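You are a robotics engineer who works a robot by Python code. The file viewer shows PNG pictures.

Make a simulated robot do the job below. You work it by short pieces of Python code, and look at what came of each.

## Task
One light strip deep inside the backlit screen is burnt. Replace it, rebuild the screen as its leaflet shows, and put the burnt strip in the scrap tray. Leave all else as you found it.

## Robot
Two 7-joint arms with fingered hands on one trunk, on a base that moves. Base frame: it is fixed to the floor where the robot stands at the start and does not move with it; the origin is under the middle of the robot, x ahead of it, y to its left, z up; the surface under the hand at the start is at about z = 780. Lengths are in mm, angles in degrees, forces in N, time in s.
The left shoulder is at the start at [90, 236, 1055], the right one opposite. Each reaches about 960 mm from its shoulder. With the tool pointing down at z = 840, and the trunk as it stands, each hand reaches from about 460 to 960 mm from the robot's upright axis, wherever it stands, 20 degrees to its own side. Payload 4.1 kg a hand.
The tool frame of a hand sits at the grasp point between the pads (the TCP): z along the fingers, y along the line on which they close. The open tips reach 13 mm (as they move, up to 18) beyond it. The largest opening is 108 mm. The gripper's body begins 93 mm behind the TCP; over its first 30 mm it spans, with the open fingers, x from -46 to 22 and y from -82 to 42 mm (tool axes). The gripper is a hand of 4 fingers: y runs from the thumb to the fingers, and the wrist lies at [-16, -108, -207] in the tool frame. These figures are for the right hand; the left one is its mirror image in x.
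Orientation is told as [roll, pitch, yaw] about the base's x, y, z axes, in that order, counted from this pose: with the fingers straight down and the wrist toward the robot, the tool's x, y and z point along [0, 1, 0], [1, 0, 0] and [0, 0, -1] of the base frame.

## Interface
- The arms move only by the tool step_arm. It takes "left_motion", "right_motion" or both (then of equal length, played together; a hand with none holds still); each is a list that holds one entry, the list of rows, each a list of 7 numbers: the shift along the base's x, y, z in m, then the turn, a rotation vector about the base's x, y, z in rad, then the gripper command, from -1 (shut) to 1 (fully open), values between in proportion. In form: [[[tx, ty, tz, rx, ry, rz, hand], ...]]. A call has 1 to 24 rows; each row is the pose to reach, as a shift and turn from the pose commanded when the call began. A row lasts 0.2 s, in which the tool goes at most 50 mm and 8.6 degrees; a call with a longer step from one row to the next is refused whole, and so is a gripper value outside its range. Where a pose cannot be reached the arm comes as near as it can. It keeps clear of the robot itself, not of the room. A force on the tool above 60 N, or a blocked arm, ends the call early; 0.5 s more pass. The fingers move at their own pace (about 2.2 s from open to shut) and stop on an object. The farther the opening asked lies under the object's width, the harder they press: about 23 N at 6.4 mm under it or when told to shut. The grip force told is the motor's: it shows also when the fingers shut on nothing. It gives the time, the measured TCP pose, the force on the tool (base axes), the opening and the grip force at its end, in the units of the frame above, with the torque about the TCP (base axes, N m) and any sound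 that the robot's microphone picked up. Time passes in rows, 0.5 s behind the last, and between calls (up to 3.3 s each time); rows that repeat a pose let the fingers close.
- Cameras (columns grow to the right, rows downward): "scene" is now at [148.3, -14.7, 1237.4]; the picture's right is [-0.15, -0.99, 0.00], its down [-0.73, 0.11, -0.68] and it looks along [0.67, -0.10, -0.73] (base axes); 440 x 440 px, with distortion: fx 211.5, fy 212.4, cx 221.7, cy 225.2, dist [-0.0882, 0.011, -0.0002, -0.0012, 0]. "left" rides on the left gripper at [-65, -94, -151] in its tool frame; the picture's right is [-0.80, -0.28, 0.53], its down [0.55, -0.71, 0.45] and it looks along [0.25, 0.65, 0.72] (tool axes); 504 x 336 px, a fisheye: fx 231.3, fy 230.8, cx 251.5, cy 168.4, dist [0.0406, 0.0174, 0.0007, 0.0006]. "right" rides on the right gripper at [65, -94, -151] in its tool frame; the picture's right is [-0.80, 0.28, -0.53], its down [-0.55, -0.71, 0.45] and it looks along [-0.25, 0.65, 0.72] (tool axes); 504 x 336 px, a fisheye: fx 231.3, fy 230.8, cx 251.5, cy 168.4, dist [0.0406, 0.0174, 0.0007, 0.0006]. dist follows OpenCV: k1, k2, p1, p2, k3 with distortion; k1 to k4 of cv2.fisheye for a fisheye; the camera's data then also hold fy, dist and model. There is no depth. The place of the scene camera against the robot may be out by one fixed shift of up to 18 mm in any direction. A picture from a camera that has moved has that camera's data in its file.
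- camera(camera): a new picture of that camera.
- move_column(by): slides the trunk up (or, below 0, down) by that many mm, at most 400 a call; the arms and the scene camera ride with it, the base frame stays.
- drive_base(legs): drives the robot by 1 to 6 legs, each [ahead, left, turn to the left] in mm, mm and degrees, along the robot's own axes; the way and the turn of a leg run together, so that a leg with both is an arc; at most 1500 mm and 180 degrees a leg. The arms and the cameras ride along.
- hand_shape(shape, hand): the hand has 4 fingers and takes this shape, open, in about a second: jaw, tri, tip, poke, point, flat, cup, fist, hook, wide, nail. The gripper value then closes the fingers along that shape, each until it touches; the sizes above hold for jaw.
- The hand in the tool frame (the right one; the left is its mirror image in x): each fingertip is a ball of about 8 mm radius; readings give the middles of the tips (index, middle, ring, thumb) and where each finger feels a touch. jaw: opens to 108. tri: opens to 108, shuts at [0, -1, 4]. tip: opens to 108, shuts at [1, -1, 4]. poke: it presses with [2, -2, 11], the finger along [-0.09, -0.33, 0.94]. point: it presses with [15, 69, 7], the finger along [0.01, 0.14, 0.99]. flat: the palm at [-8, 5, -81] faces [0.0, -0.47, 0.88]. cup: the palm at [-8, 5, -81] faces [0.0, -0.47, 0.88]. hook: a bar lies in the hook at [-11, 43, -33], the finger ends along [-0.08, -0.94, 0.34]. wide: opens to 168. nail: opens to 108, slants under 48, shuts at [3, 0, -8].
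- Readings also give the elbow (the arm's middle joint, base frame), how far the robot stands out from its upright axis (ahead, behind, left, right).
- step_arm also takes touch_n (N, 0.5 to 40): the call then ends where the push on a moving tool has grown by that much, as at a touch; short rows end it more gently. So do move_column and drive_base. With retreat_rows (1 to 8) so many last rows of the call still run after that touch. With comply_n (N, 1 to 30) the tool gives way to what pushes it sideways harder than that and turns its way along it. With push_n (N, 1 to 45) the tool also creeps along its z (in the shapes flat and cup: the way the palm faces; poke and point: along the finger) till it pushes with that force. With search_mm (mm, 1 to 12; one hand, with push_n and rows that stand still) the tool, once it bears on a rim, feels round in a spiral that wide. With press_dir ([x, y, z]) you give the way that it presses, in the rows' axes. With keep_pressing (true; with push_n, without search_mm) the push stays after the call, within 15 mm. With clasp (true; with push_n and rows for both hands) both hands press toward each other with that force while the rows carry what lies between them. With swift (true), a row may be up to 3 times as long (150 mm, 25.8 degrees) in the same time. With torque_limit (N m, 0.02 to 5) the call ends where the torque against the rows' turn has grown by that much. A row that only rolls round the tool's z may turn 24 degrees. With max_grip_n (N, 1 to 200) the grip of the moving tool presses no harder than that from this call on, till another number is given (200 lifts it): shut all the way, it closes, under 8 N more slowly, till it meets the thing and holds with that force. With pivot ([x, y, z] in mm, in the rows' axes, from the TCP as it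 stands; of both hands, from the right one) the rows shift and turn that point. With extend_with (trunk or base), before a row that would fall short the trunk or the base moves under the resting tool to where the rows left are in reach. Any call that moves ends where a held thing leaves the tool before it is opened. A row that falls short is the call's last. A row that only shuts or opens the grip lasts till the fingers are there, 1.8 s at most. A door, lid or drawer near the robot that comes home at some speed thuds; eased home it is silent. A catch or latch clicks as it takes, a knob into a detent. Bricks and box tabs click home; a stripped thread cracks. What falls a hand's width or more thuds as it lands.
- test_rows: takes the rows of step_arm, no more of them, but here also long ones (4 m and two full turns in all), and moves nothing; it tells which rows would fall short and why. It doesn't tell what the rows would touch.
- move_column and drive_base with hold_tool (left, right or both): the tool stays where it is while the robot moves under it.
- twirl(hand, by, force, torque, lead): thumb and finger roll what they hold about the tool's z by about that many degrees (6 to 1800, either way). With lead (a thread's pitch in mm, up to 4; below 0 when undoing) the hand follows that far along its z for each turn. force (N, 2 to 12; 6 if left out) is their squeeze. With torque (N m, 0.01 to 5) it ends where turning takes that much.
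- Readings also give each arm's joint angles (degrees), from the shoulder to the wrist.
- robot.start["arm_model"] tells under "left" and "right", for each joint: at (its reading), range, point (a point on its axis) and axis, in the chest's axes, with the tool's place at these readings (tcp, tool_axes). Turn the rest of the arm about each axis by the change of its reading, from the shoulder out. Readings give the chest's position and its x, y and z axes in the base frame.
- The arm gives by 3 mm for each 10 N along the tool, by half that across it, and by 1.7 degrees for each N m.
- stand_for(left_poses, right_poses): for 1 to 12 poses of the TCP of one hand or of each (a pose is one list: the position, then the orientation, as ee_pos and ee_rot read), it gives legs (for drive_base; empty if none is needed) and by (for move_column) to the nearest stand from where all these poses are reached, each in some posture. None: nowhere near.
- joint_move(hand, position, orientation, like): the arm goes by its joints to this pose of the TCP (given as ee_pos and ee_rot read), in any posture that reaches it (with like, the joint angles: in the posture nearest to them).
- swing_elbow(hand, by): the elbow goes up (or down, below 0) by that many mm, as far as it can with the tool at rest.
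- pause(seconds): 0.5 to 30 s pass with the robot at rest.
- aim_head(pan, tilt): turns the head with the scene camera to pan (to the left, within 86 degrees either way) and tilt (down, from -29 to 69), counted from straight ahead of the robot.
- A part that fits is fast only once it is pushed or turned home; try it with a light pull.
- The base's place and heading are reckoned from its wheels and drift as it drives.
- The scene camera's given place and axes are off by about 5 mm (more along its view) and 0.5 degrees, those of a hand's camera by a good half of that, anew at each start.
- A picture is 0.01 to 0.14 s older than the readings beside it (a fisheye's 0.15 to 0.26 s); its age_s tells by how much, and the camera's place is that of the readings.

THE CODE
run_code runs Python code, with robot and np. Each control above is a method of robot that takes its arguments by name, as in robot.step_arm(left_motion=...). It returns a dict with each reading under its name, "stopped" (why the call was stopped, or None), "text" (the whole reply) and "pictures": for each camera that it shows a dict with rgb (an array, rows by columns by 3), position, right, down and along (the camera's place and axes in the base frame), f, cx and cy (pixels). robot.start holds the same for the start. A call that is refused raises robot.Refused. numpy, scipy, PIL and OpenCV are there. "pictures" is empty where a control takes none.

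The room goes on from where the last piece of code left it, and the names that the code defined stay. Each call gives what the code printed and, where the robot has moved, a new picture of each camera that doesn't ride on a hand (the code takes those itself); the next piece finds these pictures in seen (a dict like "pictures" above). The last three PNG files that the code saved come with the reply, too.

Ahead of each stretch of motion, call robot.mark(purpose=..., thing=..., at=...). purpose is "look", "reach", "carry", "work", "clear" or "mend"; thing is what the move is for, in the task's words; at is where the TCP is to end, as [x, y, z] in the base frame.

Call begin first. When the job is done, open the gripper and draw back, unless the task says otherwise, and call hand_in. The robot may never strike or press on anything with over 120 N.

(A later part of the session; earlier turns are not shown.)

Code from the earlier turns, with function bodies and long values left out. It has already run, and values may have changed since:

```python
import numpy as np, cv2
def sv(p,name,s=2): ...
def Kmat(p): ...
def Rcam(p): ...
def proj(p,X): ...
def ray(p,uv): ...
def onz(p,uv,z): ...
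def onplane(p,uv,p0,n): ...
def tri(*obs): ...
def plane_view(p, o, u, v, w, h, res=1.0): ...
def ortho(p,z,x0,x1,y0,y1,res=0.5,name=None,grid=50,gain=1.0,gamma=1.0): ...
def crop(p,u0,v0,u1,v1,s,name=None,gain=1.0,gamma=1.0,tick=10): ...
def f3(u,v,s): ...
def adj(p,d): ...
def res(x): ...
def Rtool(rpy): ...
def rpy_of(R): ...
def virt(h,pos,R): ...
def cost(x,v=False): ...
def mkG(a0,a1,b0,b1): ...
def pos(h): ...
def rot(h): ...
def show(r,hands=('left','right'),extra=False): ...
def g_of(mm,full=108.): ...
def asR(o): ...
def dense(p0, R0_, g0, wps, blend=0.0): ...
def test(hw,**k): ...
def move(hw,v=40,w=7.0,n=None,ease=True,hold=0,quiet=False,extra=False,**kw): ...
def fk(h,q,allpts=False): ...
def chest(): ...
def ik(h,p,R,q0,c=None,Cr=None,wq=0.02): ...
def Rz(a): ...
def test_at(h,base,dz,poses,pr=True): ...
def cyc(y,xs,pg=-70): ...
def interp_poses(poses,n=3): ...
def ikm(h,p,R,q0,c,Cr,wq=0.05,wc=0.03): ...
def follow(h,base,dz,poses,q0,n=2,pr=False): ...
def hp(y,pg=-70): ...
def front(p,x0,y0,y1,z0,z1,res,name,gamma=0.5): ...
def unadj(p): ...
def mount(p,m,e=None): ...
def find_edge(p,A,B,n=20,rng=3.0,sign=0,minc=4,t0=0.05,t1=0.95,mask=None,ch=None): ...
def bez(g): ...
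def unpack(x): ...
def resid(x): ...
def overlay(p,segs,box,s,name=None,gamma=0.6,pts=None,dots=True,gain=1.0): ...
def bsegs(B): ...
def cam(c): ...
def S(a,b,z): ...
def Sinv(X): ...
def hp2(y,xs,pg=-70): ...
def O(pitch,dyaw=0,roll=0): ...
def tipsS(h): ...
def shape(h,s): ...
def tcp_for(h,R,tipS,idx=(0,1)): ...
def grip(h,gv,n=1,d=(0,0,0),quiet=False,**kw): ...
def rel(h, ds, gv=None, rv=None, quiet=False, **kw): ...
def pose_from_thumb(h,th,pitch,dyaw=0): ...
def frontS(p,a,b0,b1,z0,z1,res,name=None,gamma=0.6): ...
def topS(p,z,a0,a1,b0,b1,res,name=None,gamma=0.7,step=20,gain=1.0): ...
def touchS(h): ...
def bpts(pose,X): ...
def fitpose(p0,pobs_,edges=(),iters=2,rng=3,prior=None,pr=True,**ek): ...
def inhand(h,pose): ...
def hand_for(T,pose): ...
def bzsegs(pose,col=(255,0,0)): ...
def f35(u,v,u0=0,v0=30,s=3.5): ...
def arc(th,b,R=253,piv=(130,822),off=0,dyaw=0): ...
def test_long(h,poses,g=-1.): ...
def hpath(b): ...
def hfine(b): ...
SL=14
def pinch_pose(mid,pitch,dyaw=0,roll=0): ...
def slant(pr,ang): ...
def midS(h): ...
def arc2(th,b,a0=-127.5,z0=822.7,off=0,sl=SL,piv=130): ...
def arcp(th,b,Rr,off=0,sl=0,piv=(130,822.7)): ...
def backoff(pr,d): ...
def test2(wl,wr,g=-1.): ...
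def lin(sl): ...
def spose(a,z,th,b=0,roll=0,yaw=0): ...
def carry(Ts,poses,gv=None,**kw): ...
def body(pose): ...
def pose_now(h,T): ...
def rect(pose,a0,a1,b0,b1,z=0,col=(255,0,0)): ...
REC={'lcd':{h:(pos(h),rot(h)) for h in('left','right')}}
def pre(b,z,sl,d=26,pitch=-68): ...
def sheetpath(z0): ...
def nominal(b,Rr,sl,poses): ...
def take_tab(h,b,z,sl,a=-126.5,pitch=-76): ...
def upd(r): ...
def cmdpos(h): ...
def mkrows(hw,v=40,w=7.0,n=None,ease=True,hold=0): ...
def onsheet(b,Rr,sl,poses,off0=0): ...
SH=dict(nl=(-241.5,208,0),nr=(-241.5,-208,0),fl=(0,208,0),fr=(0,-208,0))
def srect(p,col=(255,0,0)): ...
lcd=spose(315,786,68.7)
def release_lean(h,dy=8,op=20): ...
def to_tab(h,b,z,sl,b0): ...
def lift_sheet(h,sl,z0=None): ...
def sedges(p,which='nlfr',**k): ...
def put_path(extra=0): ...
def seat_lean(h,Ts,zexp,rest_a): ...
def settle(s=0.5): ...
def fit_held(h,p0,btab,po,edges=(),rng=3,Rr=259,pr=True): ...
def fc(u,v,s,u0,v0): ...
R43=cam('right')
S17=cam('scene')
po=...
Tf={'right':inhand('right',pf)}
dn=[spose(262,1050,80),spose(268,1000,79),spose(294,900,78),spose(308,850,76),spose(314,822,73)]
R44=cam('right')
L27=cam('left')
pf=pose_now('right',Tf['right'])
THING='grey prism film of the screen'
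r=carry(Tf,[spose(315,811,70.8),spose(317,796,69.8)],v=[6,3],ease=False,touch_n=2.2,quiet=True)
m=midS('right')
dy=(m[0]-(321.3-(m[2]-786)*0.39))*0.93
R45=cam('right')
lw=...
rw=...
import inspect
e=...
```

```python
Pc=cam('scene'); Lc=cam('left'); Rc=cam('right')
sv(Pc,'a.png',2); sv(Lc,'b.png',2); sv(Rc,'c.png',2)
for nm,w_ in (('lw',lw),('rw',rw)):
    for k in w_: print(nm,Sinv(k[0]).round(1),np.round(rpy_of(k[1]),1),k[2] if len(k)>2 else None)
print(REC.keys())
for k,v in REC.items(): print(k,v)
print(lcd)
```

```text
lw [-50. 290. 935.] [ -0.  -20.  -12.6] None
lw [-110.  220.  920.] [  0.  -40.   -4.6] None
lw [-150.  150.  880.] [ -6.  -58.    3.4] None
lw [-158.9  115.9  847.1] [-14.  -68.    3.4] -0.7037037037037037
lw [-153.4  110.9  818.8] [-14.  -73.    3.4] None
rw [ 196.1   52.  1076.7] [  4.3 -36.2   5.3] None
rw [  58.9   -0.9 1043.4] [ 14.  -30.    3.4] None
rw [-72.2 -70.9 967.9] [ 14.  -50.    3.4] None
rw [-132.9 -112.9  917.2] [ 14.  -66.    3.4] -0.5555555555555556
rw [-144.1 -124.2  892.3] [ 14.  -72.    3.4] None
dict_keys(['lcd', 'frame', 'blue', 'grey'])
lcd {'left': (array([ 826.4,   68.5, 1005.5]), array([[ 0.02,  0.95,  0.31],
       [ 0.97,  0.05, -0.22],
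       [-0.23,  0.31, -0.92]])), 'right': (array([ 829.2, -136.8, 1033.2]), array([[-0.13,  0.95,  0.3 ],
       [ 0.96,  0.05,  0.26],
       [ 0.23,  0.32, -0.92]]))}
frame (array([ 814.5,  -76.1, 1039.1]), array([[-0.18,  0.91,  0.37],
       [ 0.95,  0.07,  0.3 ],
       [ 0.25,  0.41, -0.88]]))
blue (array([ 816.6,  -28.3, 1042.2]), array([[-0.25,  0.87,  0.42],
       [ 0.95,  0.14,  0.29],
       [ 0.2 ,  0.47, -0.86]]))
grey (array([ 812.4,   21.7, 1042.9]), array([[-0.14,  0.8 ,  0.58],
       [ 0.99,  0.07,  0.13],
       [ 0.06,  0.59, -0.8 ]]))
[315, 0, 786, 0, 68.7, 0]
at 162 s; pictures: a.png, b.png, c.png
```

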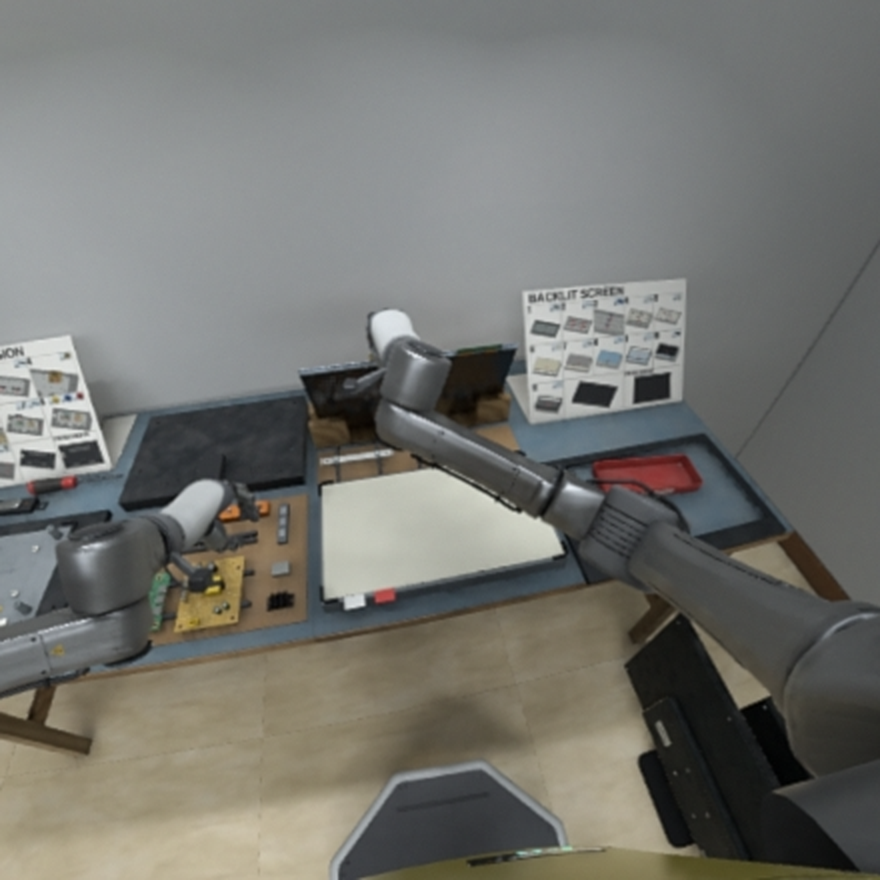

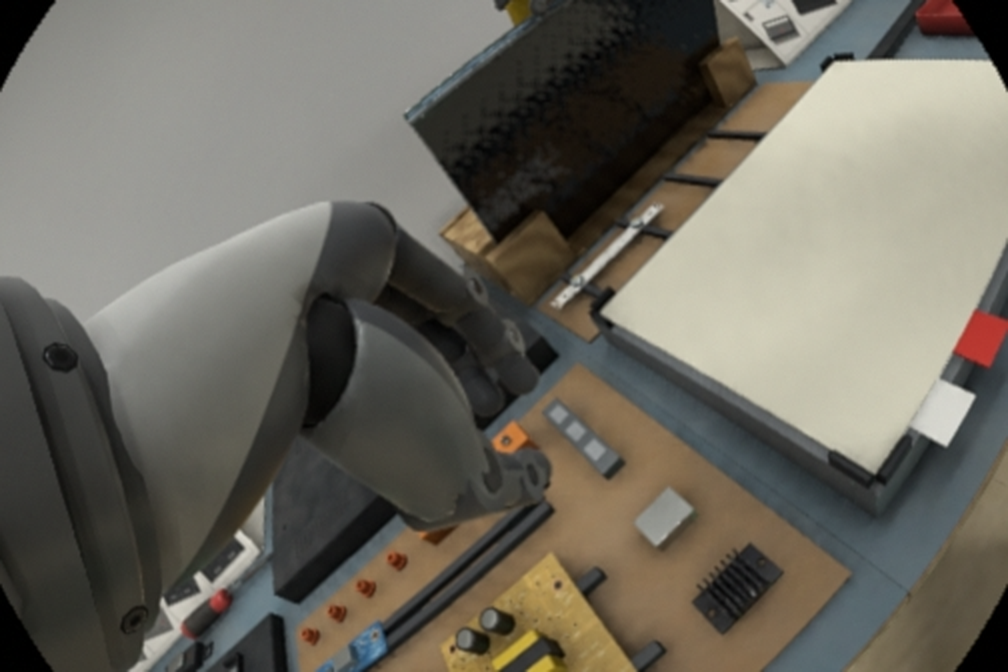

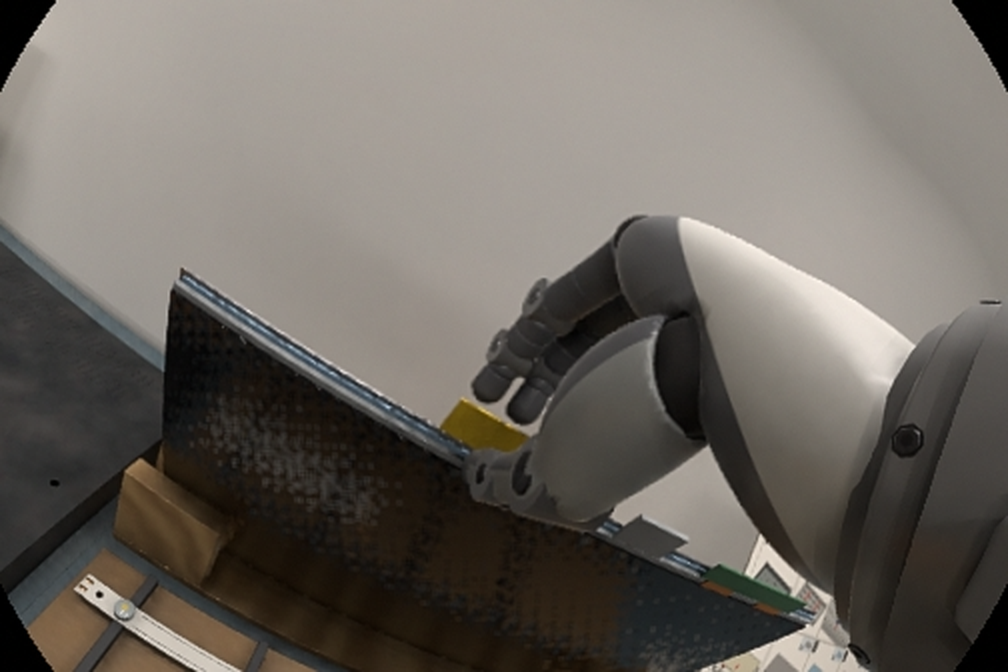

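```python
THING='diffuser plate'
robot.mark(purpose='reach',thing=THING,at=list(map(float,lw[-1][0])))
r=move({'left':lw,'right':rw},v=[25,45,45,40,22],w=7.5,hold=1)
settle()
L30=cam('left'); R30=cam('right')
print(midS('left'),tipsS('left'))
segs=[(S(-111,93,816),S(-134,93,816)),(S(-111,127,816),S(-134,127,816)),(S(-134,93,816),S(-134,127,816))]+srect(spose(130,816,0))
overlay(L30,segs,(0,0,504,336),2,'a.png',pts=S(*tipsS('left').T) if False else [S(*t) for t in tipsS('left')])
overlay(R30,segs,(0,0,504,336),2,'b.png')
```

```text
t 167.5 stopped: None
  left [434.1, 54.9, 818.9] [-13.9, -72.8, 3.4] F [1.3, 0.2, -0.2] T [-0.01, -0.02, 0.02] open 15.9 gf 0.2
  right [461.0, -178.3, 892.2] [14.4, -72.2, 3.4] F [-0.1, 0.1, 0.3] T [0.0, 0.03, 0.01] open 24.7 gf 0.0
  * left joints allow a turn about the tool's z of : [100.0, -60.0]
  * right joints allow a turn about the tool's z of : [30.0, -240.0]
[-151.7   110.74  817.38] [[-146.9  102.   833.5]
 [-144.   120.4  831.9]
 [-206.4  153.2  826.7]
 [-158.   110.3  802.1]]
at 168 s; pictures: scene, a.png, b.png
```

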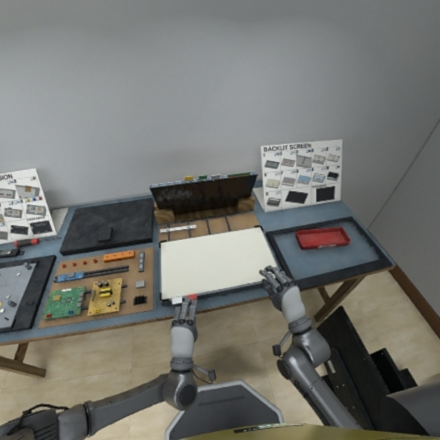

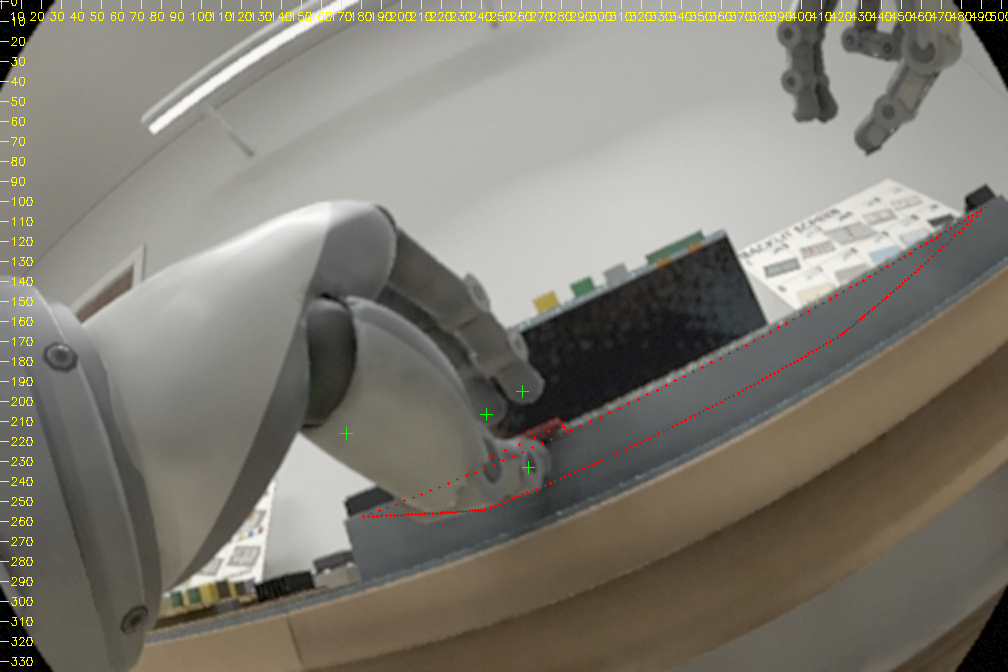

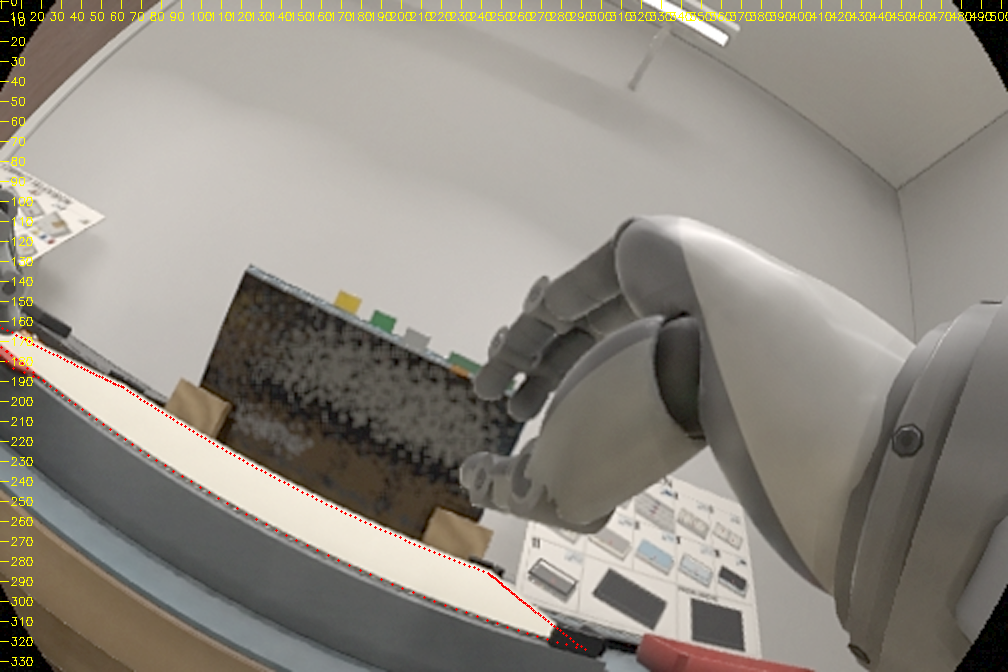

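```python
overlay(L30,segs[:3],(230,180,330,250),9,'a.png',pts=[S(*t) for t in tipsS('left')])
overlay(R30,segs[:3],(0,140,70,200),12,'b.png')
```

```text
at 168 s; pictures: a.png, b.png
```

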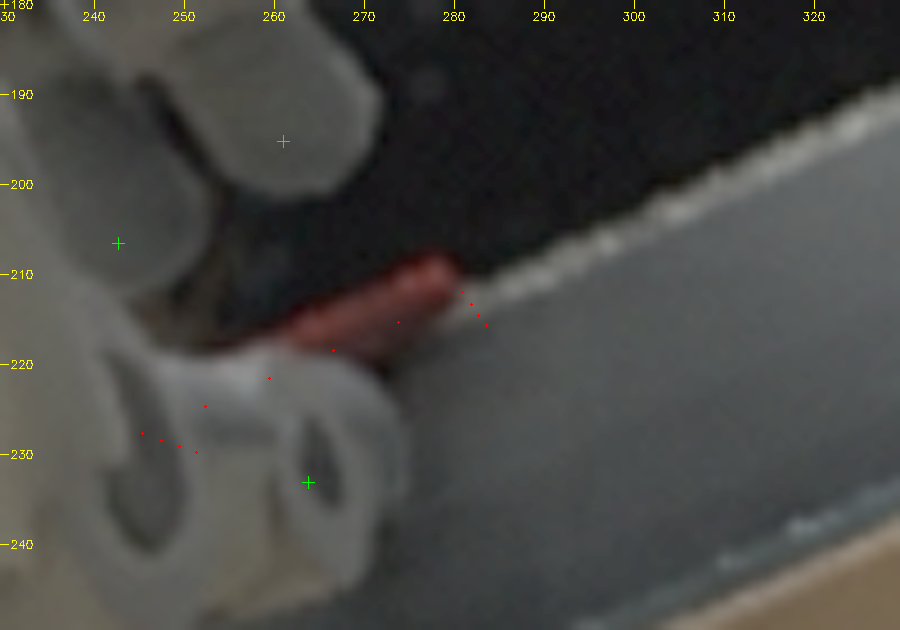

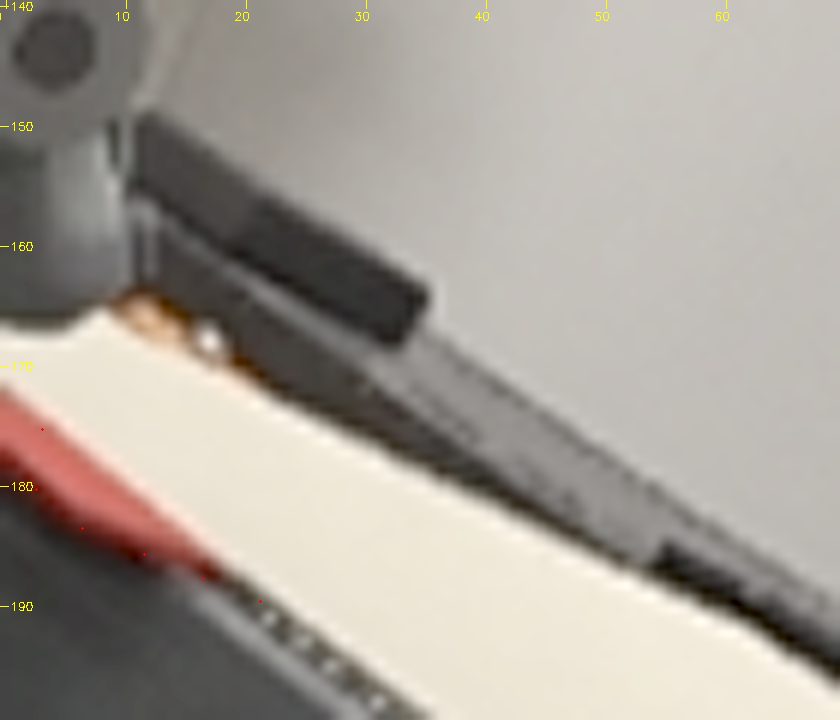

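```python
robot.mark(purpose='reach',thing=THING,at=list(map(float,S(-130,110,817))))
r=take_tab('left',110,816.5,-14,a=-128.3)
m=midS('left'); RrL=130-m[0]; print(RrL)
```

```text
None [-2.3, 0.4, 0.2] [None, None, None, [7.2, -19.1, 12.2]] [[-122.8, 101.2, 833.6], [-119.8, 119.5, 832.2], [-131.9, 109.5, 801.6]]
gf 22.8 F [-4.5, -0.3, 0.5] [-4.97, 0.1, -0.09] mid [-128.2  108.   815.5] [[-129.1, 96.6, 816.4], [-124.5, 119.5, 815.7], None, [-128.6, 109.1, 811.6]]
258.2026260605836
at 171 s; pictures: scene
```

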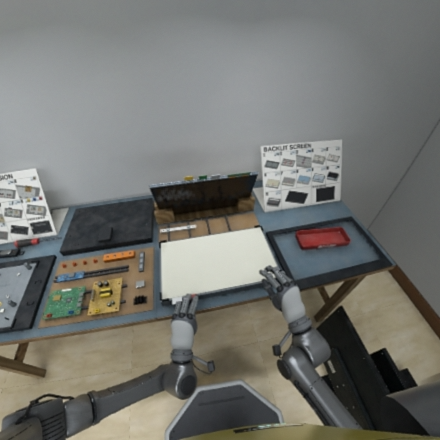

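```python
z0=815.6; bL=m[1]
up=[spose(129.3,z0,3),spose(129,z0,8),spose(128.5,z0,15)]
w=onsheet(bL,RrL,-14,up,14)
robot.mark(purpose='carry',thing=THING,at=list(map(float,w[-1][0])))
r=move({'left':w},v=[12,22,25],w=6,hold=2)
print(midS('left'))
L31=cam('left'); R31=cam('right'); P31=cam('scene')
p0=spose(128.5,z0,15)
overlay(R31,srect(p0),(0,0,504,336),2,'a.png',pts=[S(*t) for t in tipsS('right')])
overlay(L31,srect(p0),(0,0,504,336),2,'b.png')
overlay(P31,srect(p0),(140,200,310,330),6,'c.png')
```

```text
t 172.8 stopped: None
  left [464.7, 56.3, 884.0] [-14.3, -71.7, 3.6] F [-0.5, -0.1, -1.8] T [0.02, -0.03, 0.02] open 0.3 gf 23.2
  * left_mean force : [0.5, -0.39, -0.67]
  * left_touch : [[-6.8, -2.0, 5.5], [11.4, -2.6, 3.8], None, [-1.1, -2.6, 2.6]]
  * right_mean force : [-0.3, 0.04, -0.16]
  * left joints allow a turn about the tool's z of : [270.0, -110.0]
[-121.77  110.91  879.95]
at 173 s; pictures: scene, a.png, b.png, c.png
```

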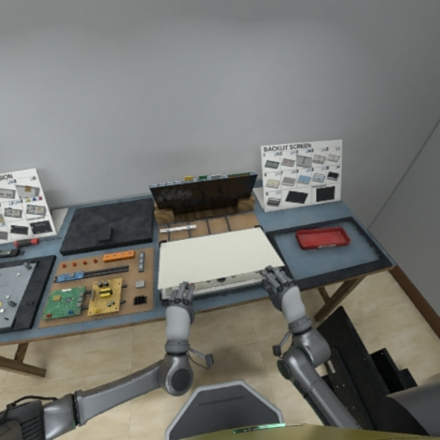

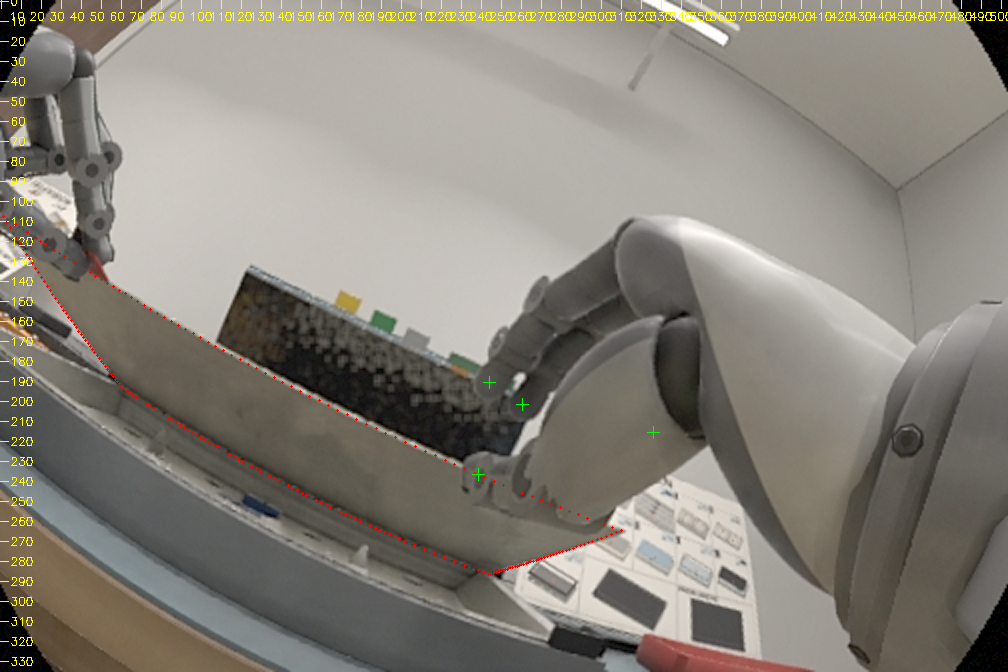

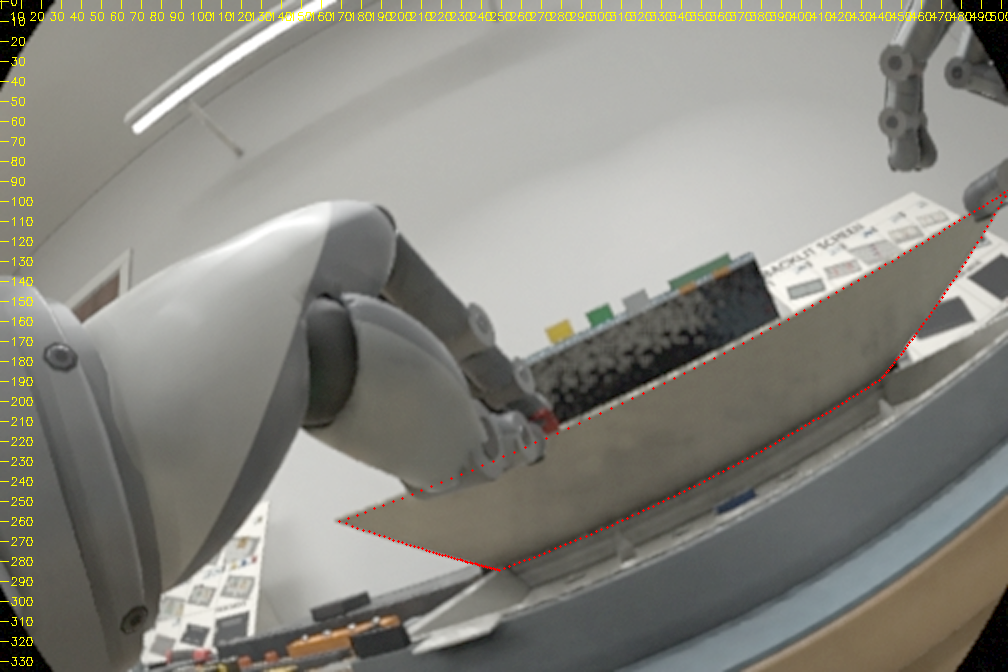

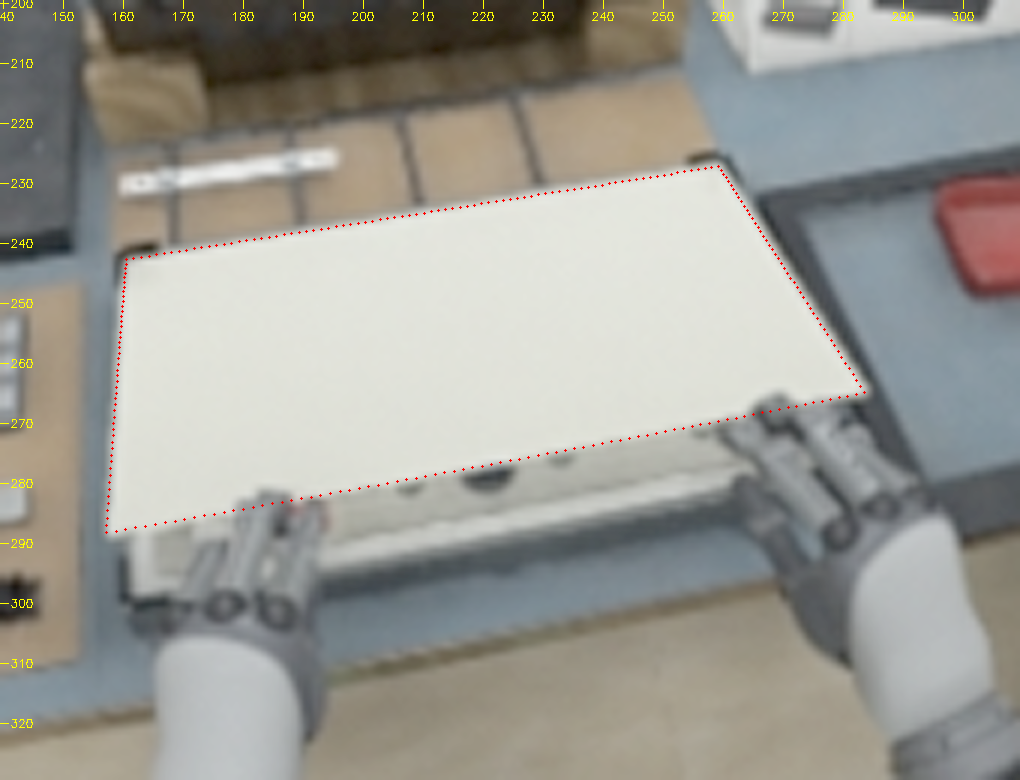

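```python
wR=[arcp(15,-110,262,0,14,piv=(128.5,815.4)),arcp(15,-110,228,0,14,piv=(128.5,815.4))]
print([Sinv(k[0]).round(1) for k in wR])
robot.mark(purpose='reach',thing=THING,at=list(map(float,wR[-1][0])))
r=move({'right':wR},v=[14,12],w=5,hold=1)
print(tipsS('right'),r.get('right_touch'))
if r['stopped'] is None and np.linalg.norm(r['right_force'])<4:
    r=grip('right',-1,n=2,quiet=True); print('gf',r['right_grasp_force'],r['right_opening'],'F',r['right_force'],r.get('right_mean force'),r.get('left_mean force'),'mid',midS('right').round(1),touchS('right'))
```

```text
[array([-127.7, -110.9,  884.9]), array([ -94.9, -110.9,  876.1])]
t 174.7 stopped: None
  right [508.9, -161.7, 875.6] [14.3, -75.0, 3.1] F [-0.7, -0.3, 0.2] T [0.0, -0.01, 0.02] open 24.7 gf 0.0
  * left_touch : [[-6.7, -2.0, 4.2], [10.7, -1.4, 4.2], None, [-1.2, -4.0, 3.1]]
  * right joints allow a turn about the tool's z of : [30.0, -250.0]
[[ -87.4  -99.6  894.3]
 [ -82.3 -117.4  893.5]
 [-145.  -149.4  881. ]
 [ -95.5 -109.   855.3]] None
gf 23.4 0.0 F [0.1, 1.2, -0.6] [0.03, -0.04, 0.18] [-0.01, 0.05, -0.91] mid [ -90.4 -107.7  872.9] [[-91.3, -100.1, 875.2], [-87.6, -117.1, 873.4], None, [-91.2, -107.3, 872.0]]
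at 176 s; pictures: scene
```

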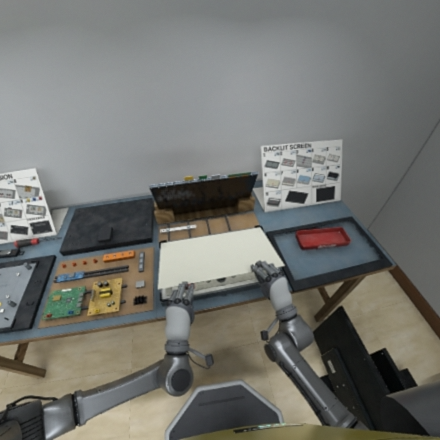

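```python
p15=spose(128.5,815.0,15)
Ts={h:inhand(h,p15) for h in ('left','right')}
z0=815.0
up=[spose(128,z0,t) for t in (21,28,36)]+[spose(128,z0+5,44),spose(132,865,52),spose(160,965,61),spose(205,1058,68),spose(262,1075,74)]
down=[spose(262,1050,78),spose(268,1000,78),spose(294,900,77),spose(308,850,75),spose(314,822,72),spose(316,795,70)]
allp=up+down
test2([hand_for(Ts['left'],p) for p in allp],[hand_for(Ts['right'],p) for p in allp])
for p in allp: print(p,[Sinv(hand_for(Ts[h],p)[0]).round(0).tolist() for h in Ts])
```

```text
['every row is in reach']
[128, 0, 815.0, 0, 21, 0] [[-116.0, 111.0, 910.0], [-86.0, -109.0, 898.0]]
[128, 0, 815.0, 0, 28, 0] [[-103.0, 111.0, 939.0], [-74.0, -109.0, 924.0]]
[128, 0, 815.0, 0, 36, 0] [[-83.0, 111.0, 970.0], [-57.0, -109.0, 951.0]]
[128, 0, 820.0, 0, 44, 0] [[-60.0, 111.0, 1003.0], [-37.0, -109.0, 980.0]]
[132, 0, 865, 0, 52, 0] [[-28.0, 111.0, 1072.0], [-9.0, -109.0, 1047.0]]
[160, 0, 965, 0, 61, 0] [[34.0, 111.0, 1195.0], [49.0, -109.0, 1166.0]]
[205, 0, 1058, 0, 68, 0] [[108.0, 111.0, 1302.0], [120.0, -109.0, 1271.0]]
[262, 0, 1075, 0, 74, 0] [[191.0, 111.0, 1327.0], [200.0, -109.0, 1296.0]]
[262, 0, 1050, 0, 78, 0] [[209.0, 111.0, 1307.0], [215.0, -109.0, 1275.0]]
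[268, 0, 1000, 0, 78, 0] [[215.0, 111.0, 1257.0], [221.0, -109.0, 1225.0]]
[294, 0, 900, 0, 77, 0] [[236.0, 111.0, 1156.0], [243.0, -109.0, 1124.0]]
[308, 0, 850, 0, 75, 0] [[241.0, 111.0, 1104.0], [249.0, -109.0, 1072.0]]
[314, 0, 822, 0, 72, 0] [[234.0, 111.0, 1072.0], [244.0, -109.0, 1041.0]]
[316, 0, 795, 0, 70, 0] [[228.0, 111.0, 1042.0], [238.0, -109.0, 1011.0]]
at 176 s; pictures: scene
```

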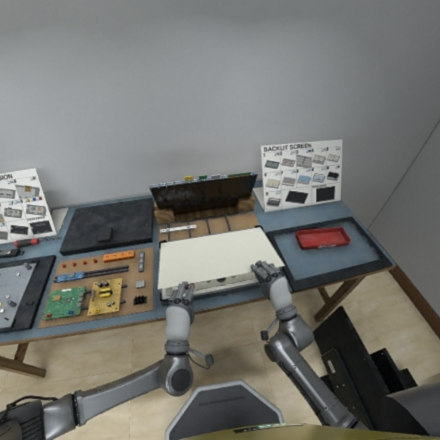

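```python
robot.mark(purpose='carry',thing=THING,at=list(map(float,hand_for(Ts['left'],up[-1])[0])))
r=carry(Ts,up,v=[25,32]+[38]*6,w=6,hold=2)
L32=cam('left'); R32=cam('right'); P32=cam('scene')
pn=pose_now('left',Ts['left']); print(pn.round(1),pose_now('right',Ts['right']).round(1))
overlay(R32,srect(pn)+srect(lcd,(0,255,0)),(0,0,504,336),2,'a.png')
overlay(L32,srect(pn)+srect(lcd,(0,255,0)),(0,0,504,336),2,'b.png')
overlay(P32,srect(pn)+srect(lcd,(0,255,0)),(110,80,330,320),4,'c.png')
```

```text
t 181.6 stopped: None
  left [776.7, 73.0, 1329.4] [-14.2, -12.5, 3.6] F [0.0, -0.5, -1.8] T [0.0, 0.01, 0.02] open 0.3 gf 23.4
  right [800.2, -147.4, 1296.2] [13.8, -16.0, 3.4] F [-1.3, -0.2, -0.9] T [0.0, 0.05, 0.04] open 0.0 gf 23.0
  * left_mean force : [0.7, 0.32, -0.9]
  * left_touch : [[-7.9, 0.1, 4.3], [8.7, -0.5, 2.8], None, [-1.1, -1.7, 2.4]]
  * right_mean force : [-0.33, -0.37, -0.94]
  * right_touch : [[2.9, 0.4, 2.5], [-6.8, 0.1, 3.1], None, [1.0, -1.2, 3.6]]
  * left joints allow a turn about the tool's z of : [110.0, -100.0]
  * right joints allow a turn about the tool's z of : [60.0, -100.0]
[ 258.3   -3.1 1077.2   -0.3   74.2    0.1] [ 260.9   -3.7 1075.    -0.1   74.     0. ]
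at 182 s; pictures: scene, a.png, b.png, c.png
```

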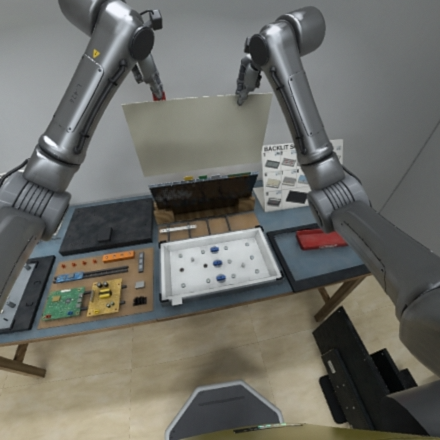

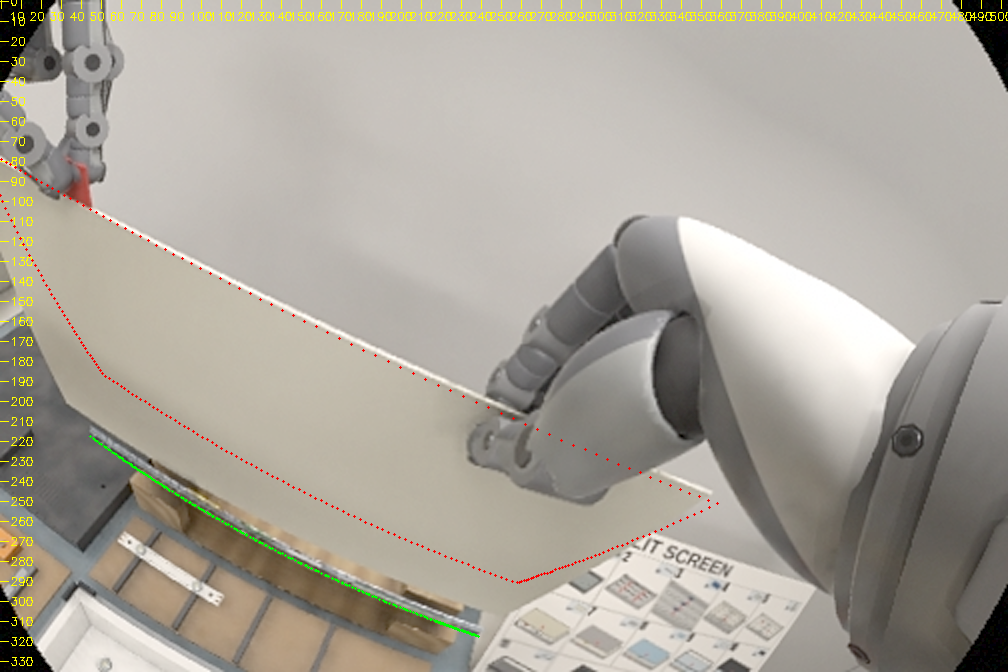

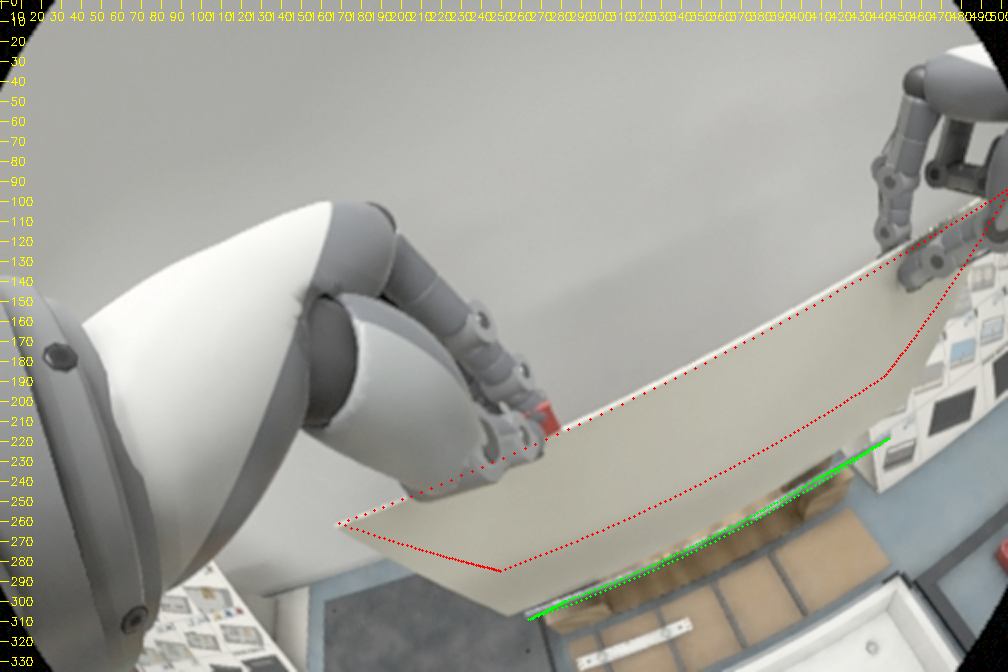

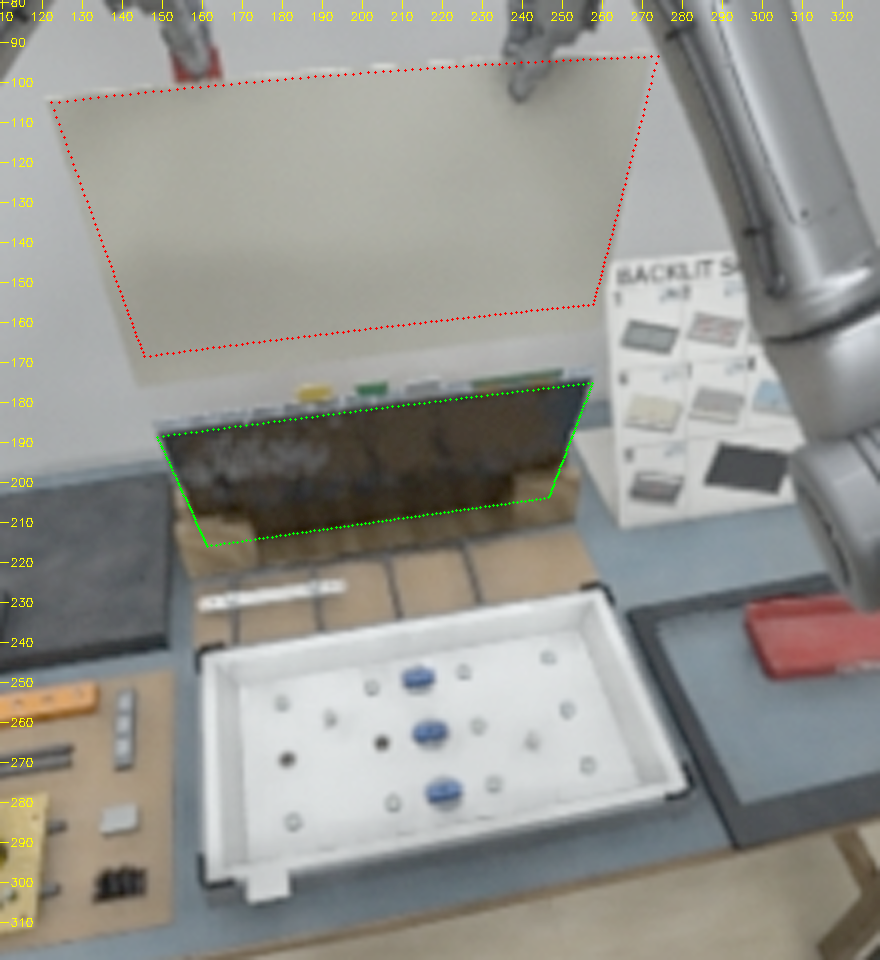

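```python
x0=pn.copy(); 
po=[(R32,SH['fl'],np.array([33.5,201.5])),(L32,SH['fl'],np.array([254.5,307.5])),(L32,SH['nl'],np.array([168.,261.])),(P32,SH['fl'],np.array([144,176.])),(R32,SH['nr'],np.array([356.,247.]))]
x,res=fit_held('left',x0,bL,po,Rr=RrL)
overlay(R32,srect(x)+srect(lcd,(0,255,0)),(0,0,504,336),2,'a.png')
overlay(L32,srect(x)+srect(lcd,(0,255,0)),(0,0,504,336),2,'b.png')
overlay(P32,srect(x)+srect(lcd,(0,255,0)),(110,80,330,220),4,'c.png')
```

```text
pose [ 220.4   -0.3 1070.2    0.5   83.8    1.4] pinch in sheet [-256.5  111.7   -3.2] pts [[-0.3, -0.1], [-0.4, -0.3], [-0.1, 0.8], [0.6, 0.5], [0.2, 0.2]] edges []
at 182 s; pictures: a.png, b.png, c.png
```

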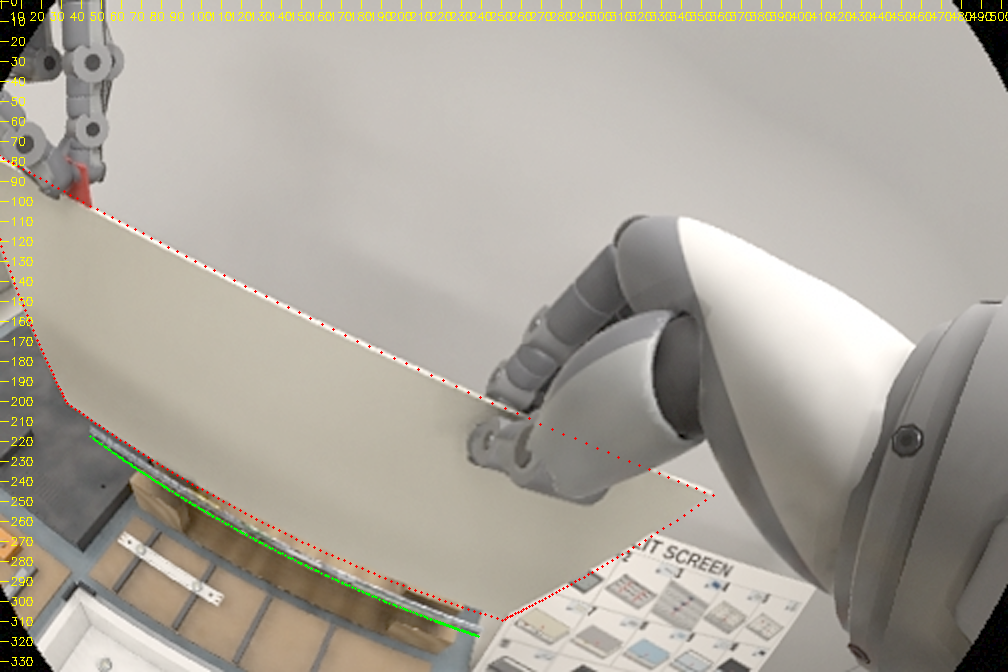

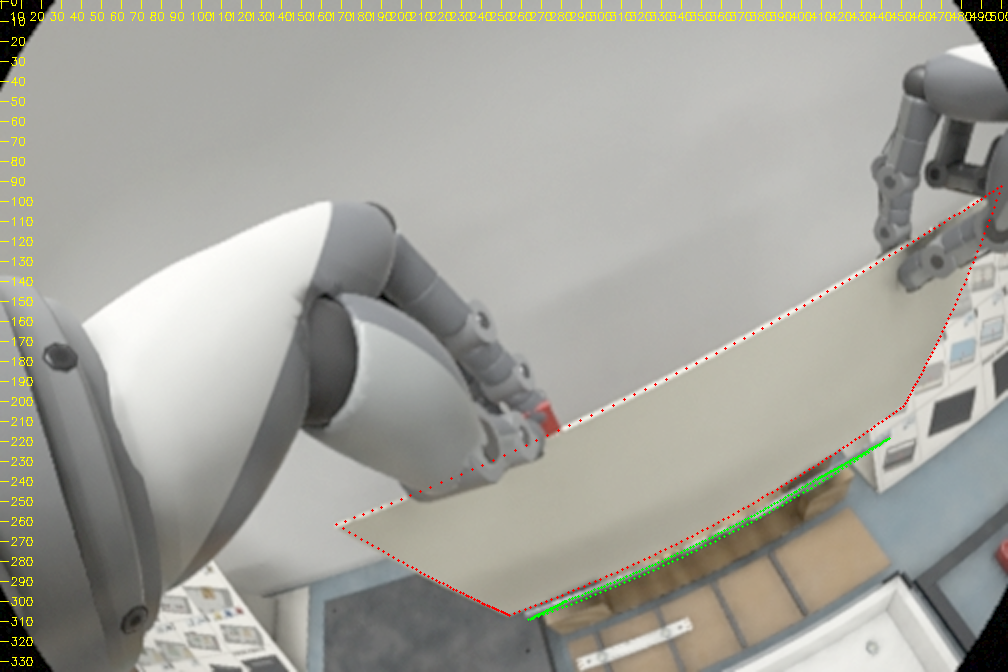

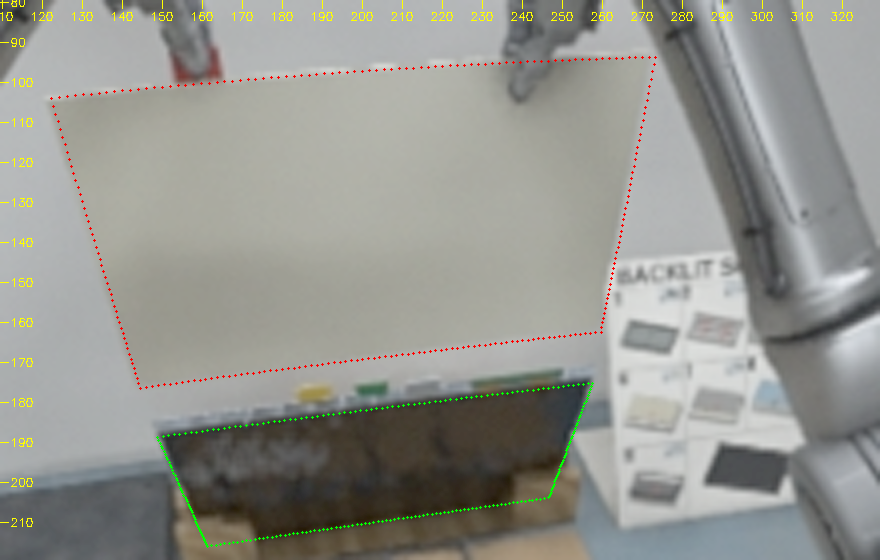

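```python
Ts={h:inhand(h,x) for h in ('left','right')}
d1=[spose(250,1066,81.5),spose(258,1045,81),spose(263,1000,80.5),spose(287,900,79)]
d2=[spose(303,850,77),spose(310,825,74.5)]
test2([hand_for(Ts['left'],p) for p in d1+d2],[hand_for(Ts['right'],p) for p in d1+d2])
for p in d1+d2: print(p,[Sinv(hand_for(Ts[h],p)[0]).round(0).tolist() for h in Ts])
```

```text
['every row is in reach']
[250, 0, 1066, 0, 81.5, 0] [[210.0, 113.0, 1323.0], [216.0, -109.0, 1292.0]]
[258, 0, 1045, 0, 81, 0] [[216.0, 113.0, 1301.0], [222.0, -109.0, 1271.0]]
[263, 0, 1000, 0, 80.5, 0] [[218.0, 113.0, 1256.0], [225.0, -109.0, 1225.0]]
[287, 0, 900, 0, 79, 0] [[236.0, 113.0, 1155.0], [243.0, -109.0, 1124.0]]
[303, 0, 850, 0, 77, 0] [[243.0, 113.0, 1103.0], [252.0, -109.0, 1072.0]]
[310, 0, 825, 0, 74.5, 0] [[239.0, 113.0, 1075.0], [249.0, -109.0, 1045.0]]
at 182 s; pictures: scene
```

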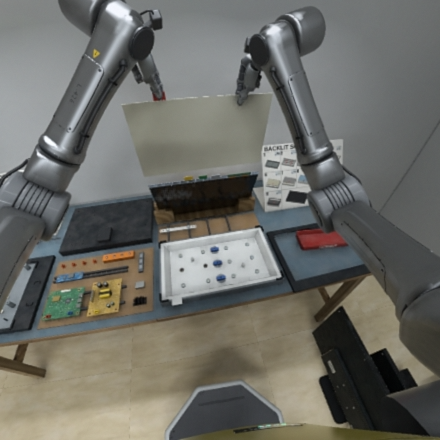

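```python
d1=[spose(260,1064,81.5),spose(268,1043,81),spose(272,985,80.5)]
test2([hand_for(Ts['left'],p) for p in d1],[hand_for(Ts['right'],p) for p in d1])
robot.mark(purpose='carry',thing=THING,at=list(map(float,hand_for(Ts['left'],d1[-1])[0])))
r=carry(Ts,d1,v=[18,18,22],w=5,hold=2)
L33=cam('left'); R33=cam('right'); P33=cam('scene')
pn=pose_now('left',Ts['left']); print(pn.round(1),pose_now('right',Ts['right']).round(1))
overlay(R33,srect(pn)+srect(lcd,(0,255,0)),(0,0,504,336),2,'a.png')
overlay(L33,srect(pn)+srect(lcd,(0,255,0)),(0,0,504,336),2,'b.png')
overlay(P33,srect(pn)+srect(lcd,(0,255,0)),(110,80,330,240),4,'c.png')
```

```text
['every row is in reach']
t 183.9 stopped: None
  left [819.1, 80.0, 1240.5] [-14.6, -16.0, 2.3] F [0.5, 1.1, -0.7] T [-0.03, -0.02, 0.01] open 0.3 gf 22.8
  right [835.9, -141.1, 1209.2] [13.5, -19.2, 2.0] F [-0.1, -1.4, -0.7] T [-0.03, 0.0, 0.05] open 0.0 gf 22.9
  * left_mean force : [0.4, 2.27, -0.74]
  * left_touch : [[-9.3, -0.9, 3.5], [8.9, -1.5, 3.2], None, [-0.9, -3.0, 3.5]]
  * right_mean force : [-0.21, -1.82, -1.2]
  * right_touch : [[9.7, -0.4, 2.5], [-9.7, -1.0, 3.3], None, [0.8, -3.2, 3.4]]
  * left joints allow a turn about the tool's z of : [100.0, -100.0]
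  * right joints allow a turn about the tool's z of : [110.0, -90.0]
[276.2   1.3 984.5   0.1  80.3   0. ] [271.9   1.8 984.2   0.2  80.6  -0.1]
at 184 s; pictures: scene, a.png, b.png, c.png
```

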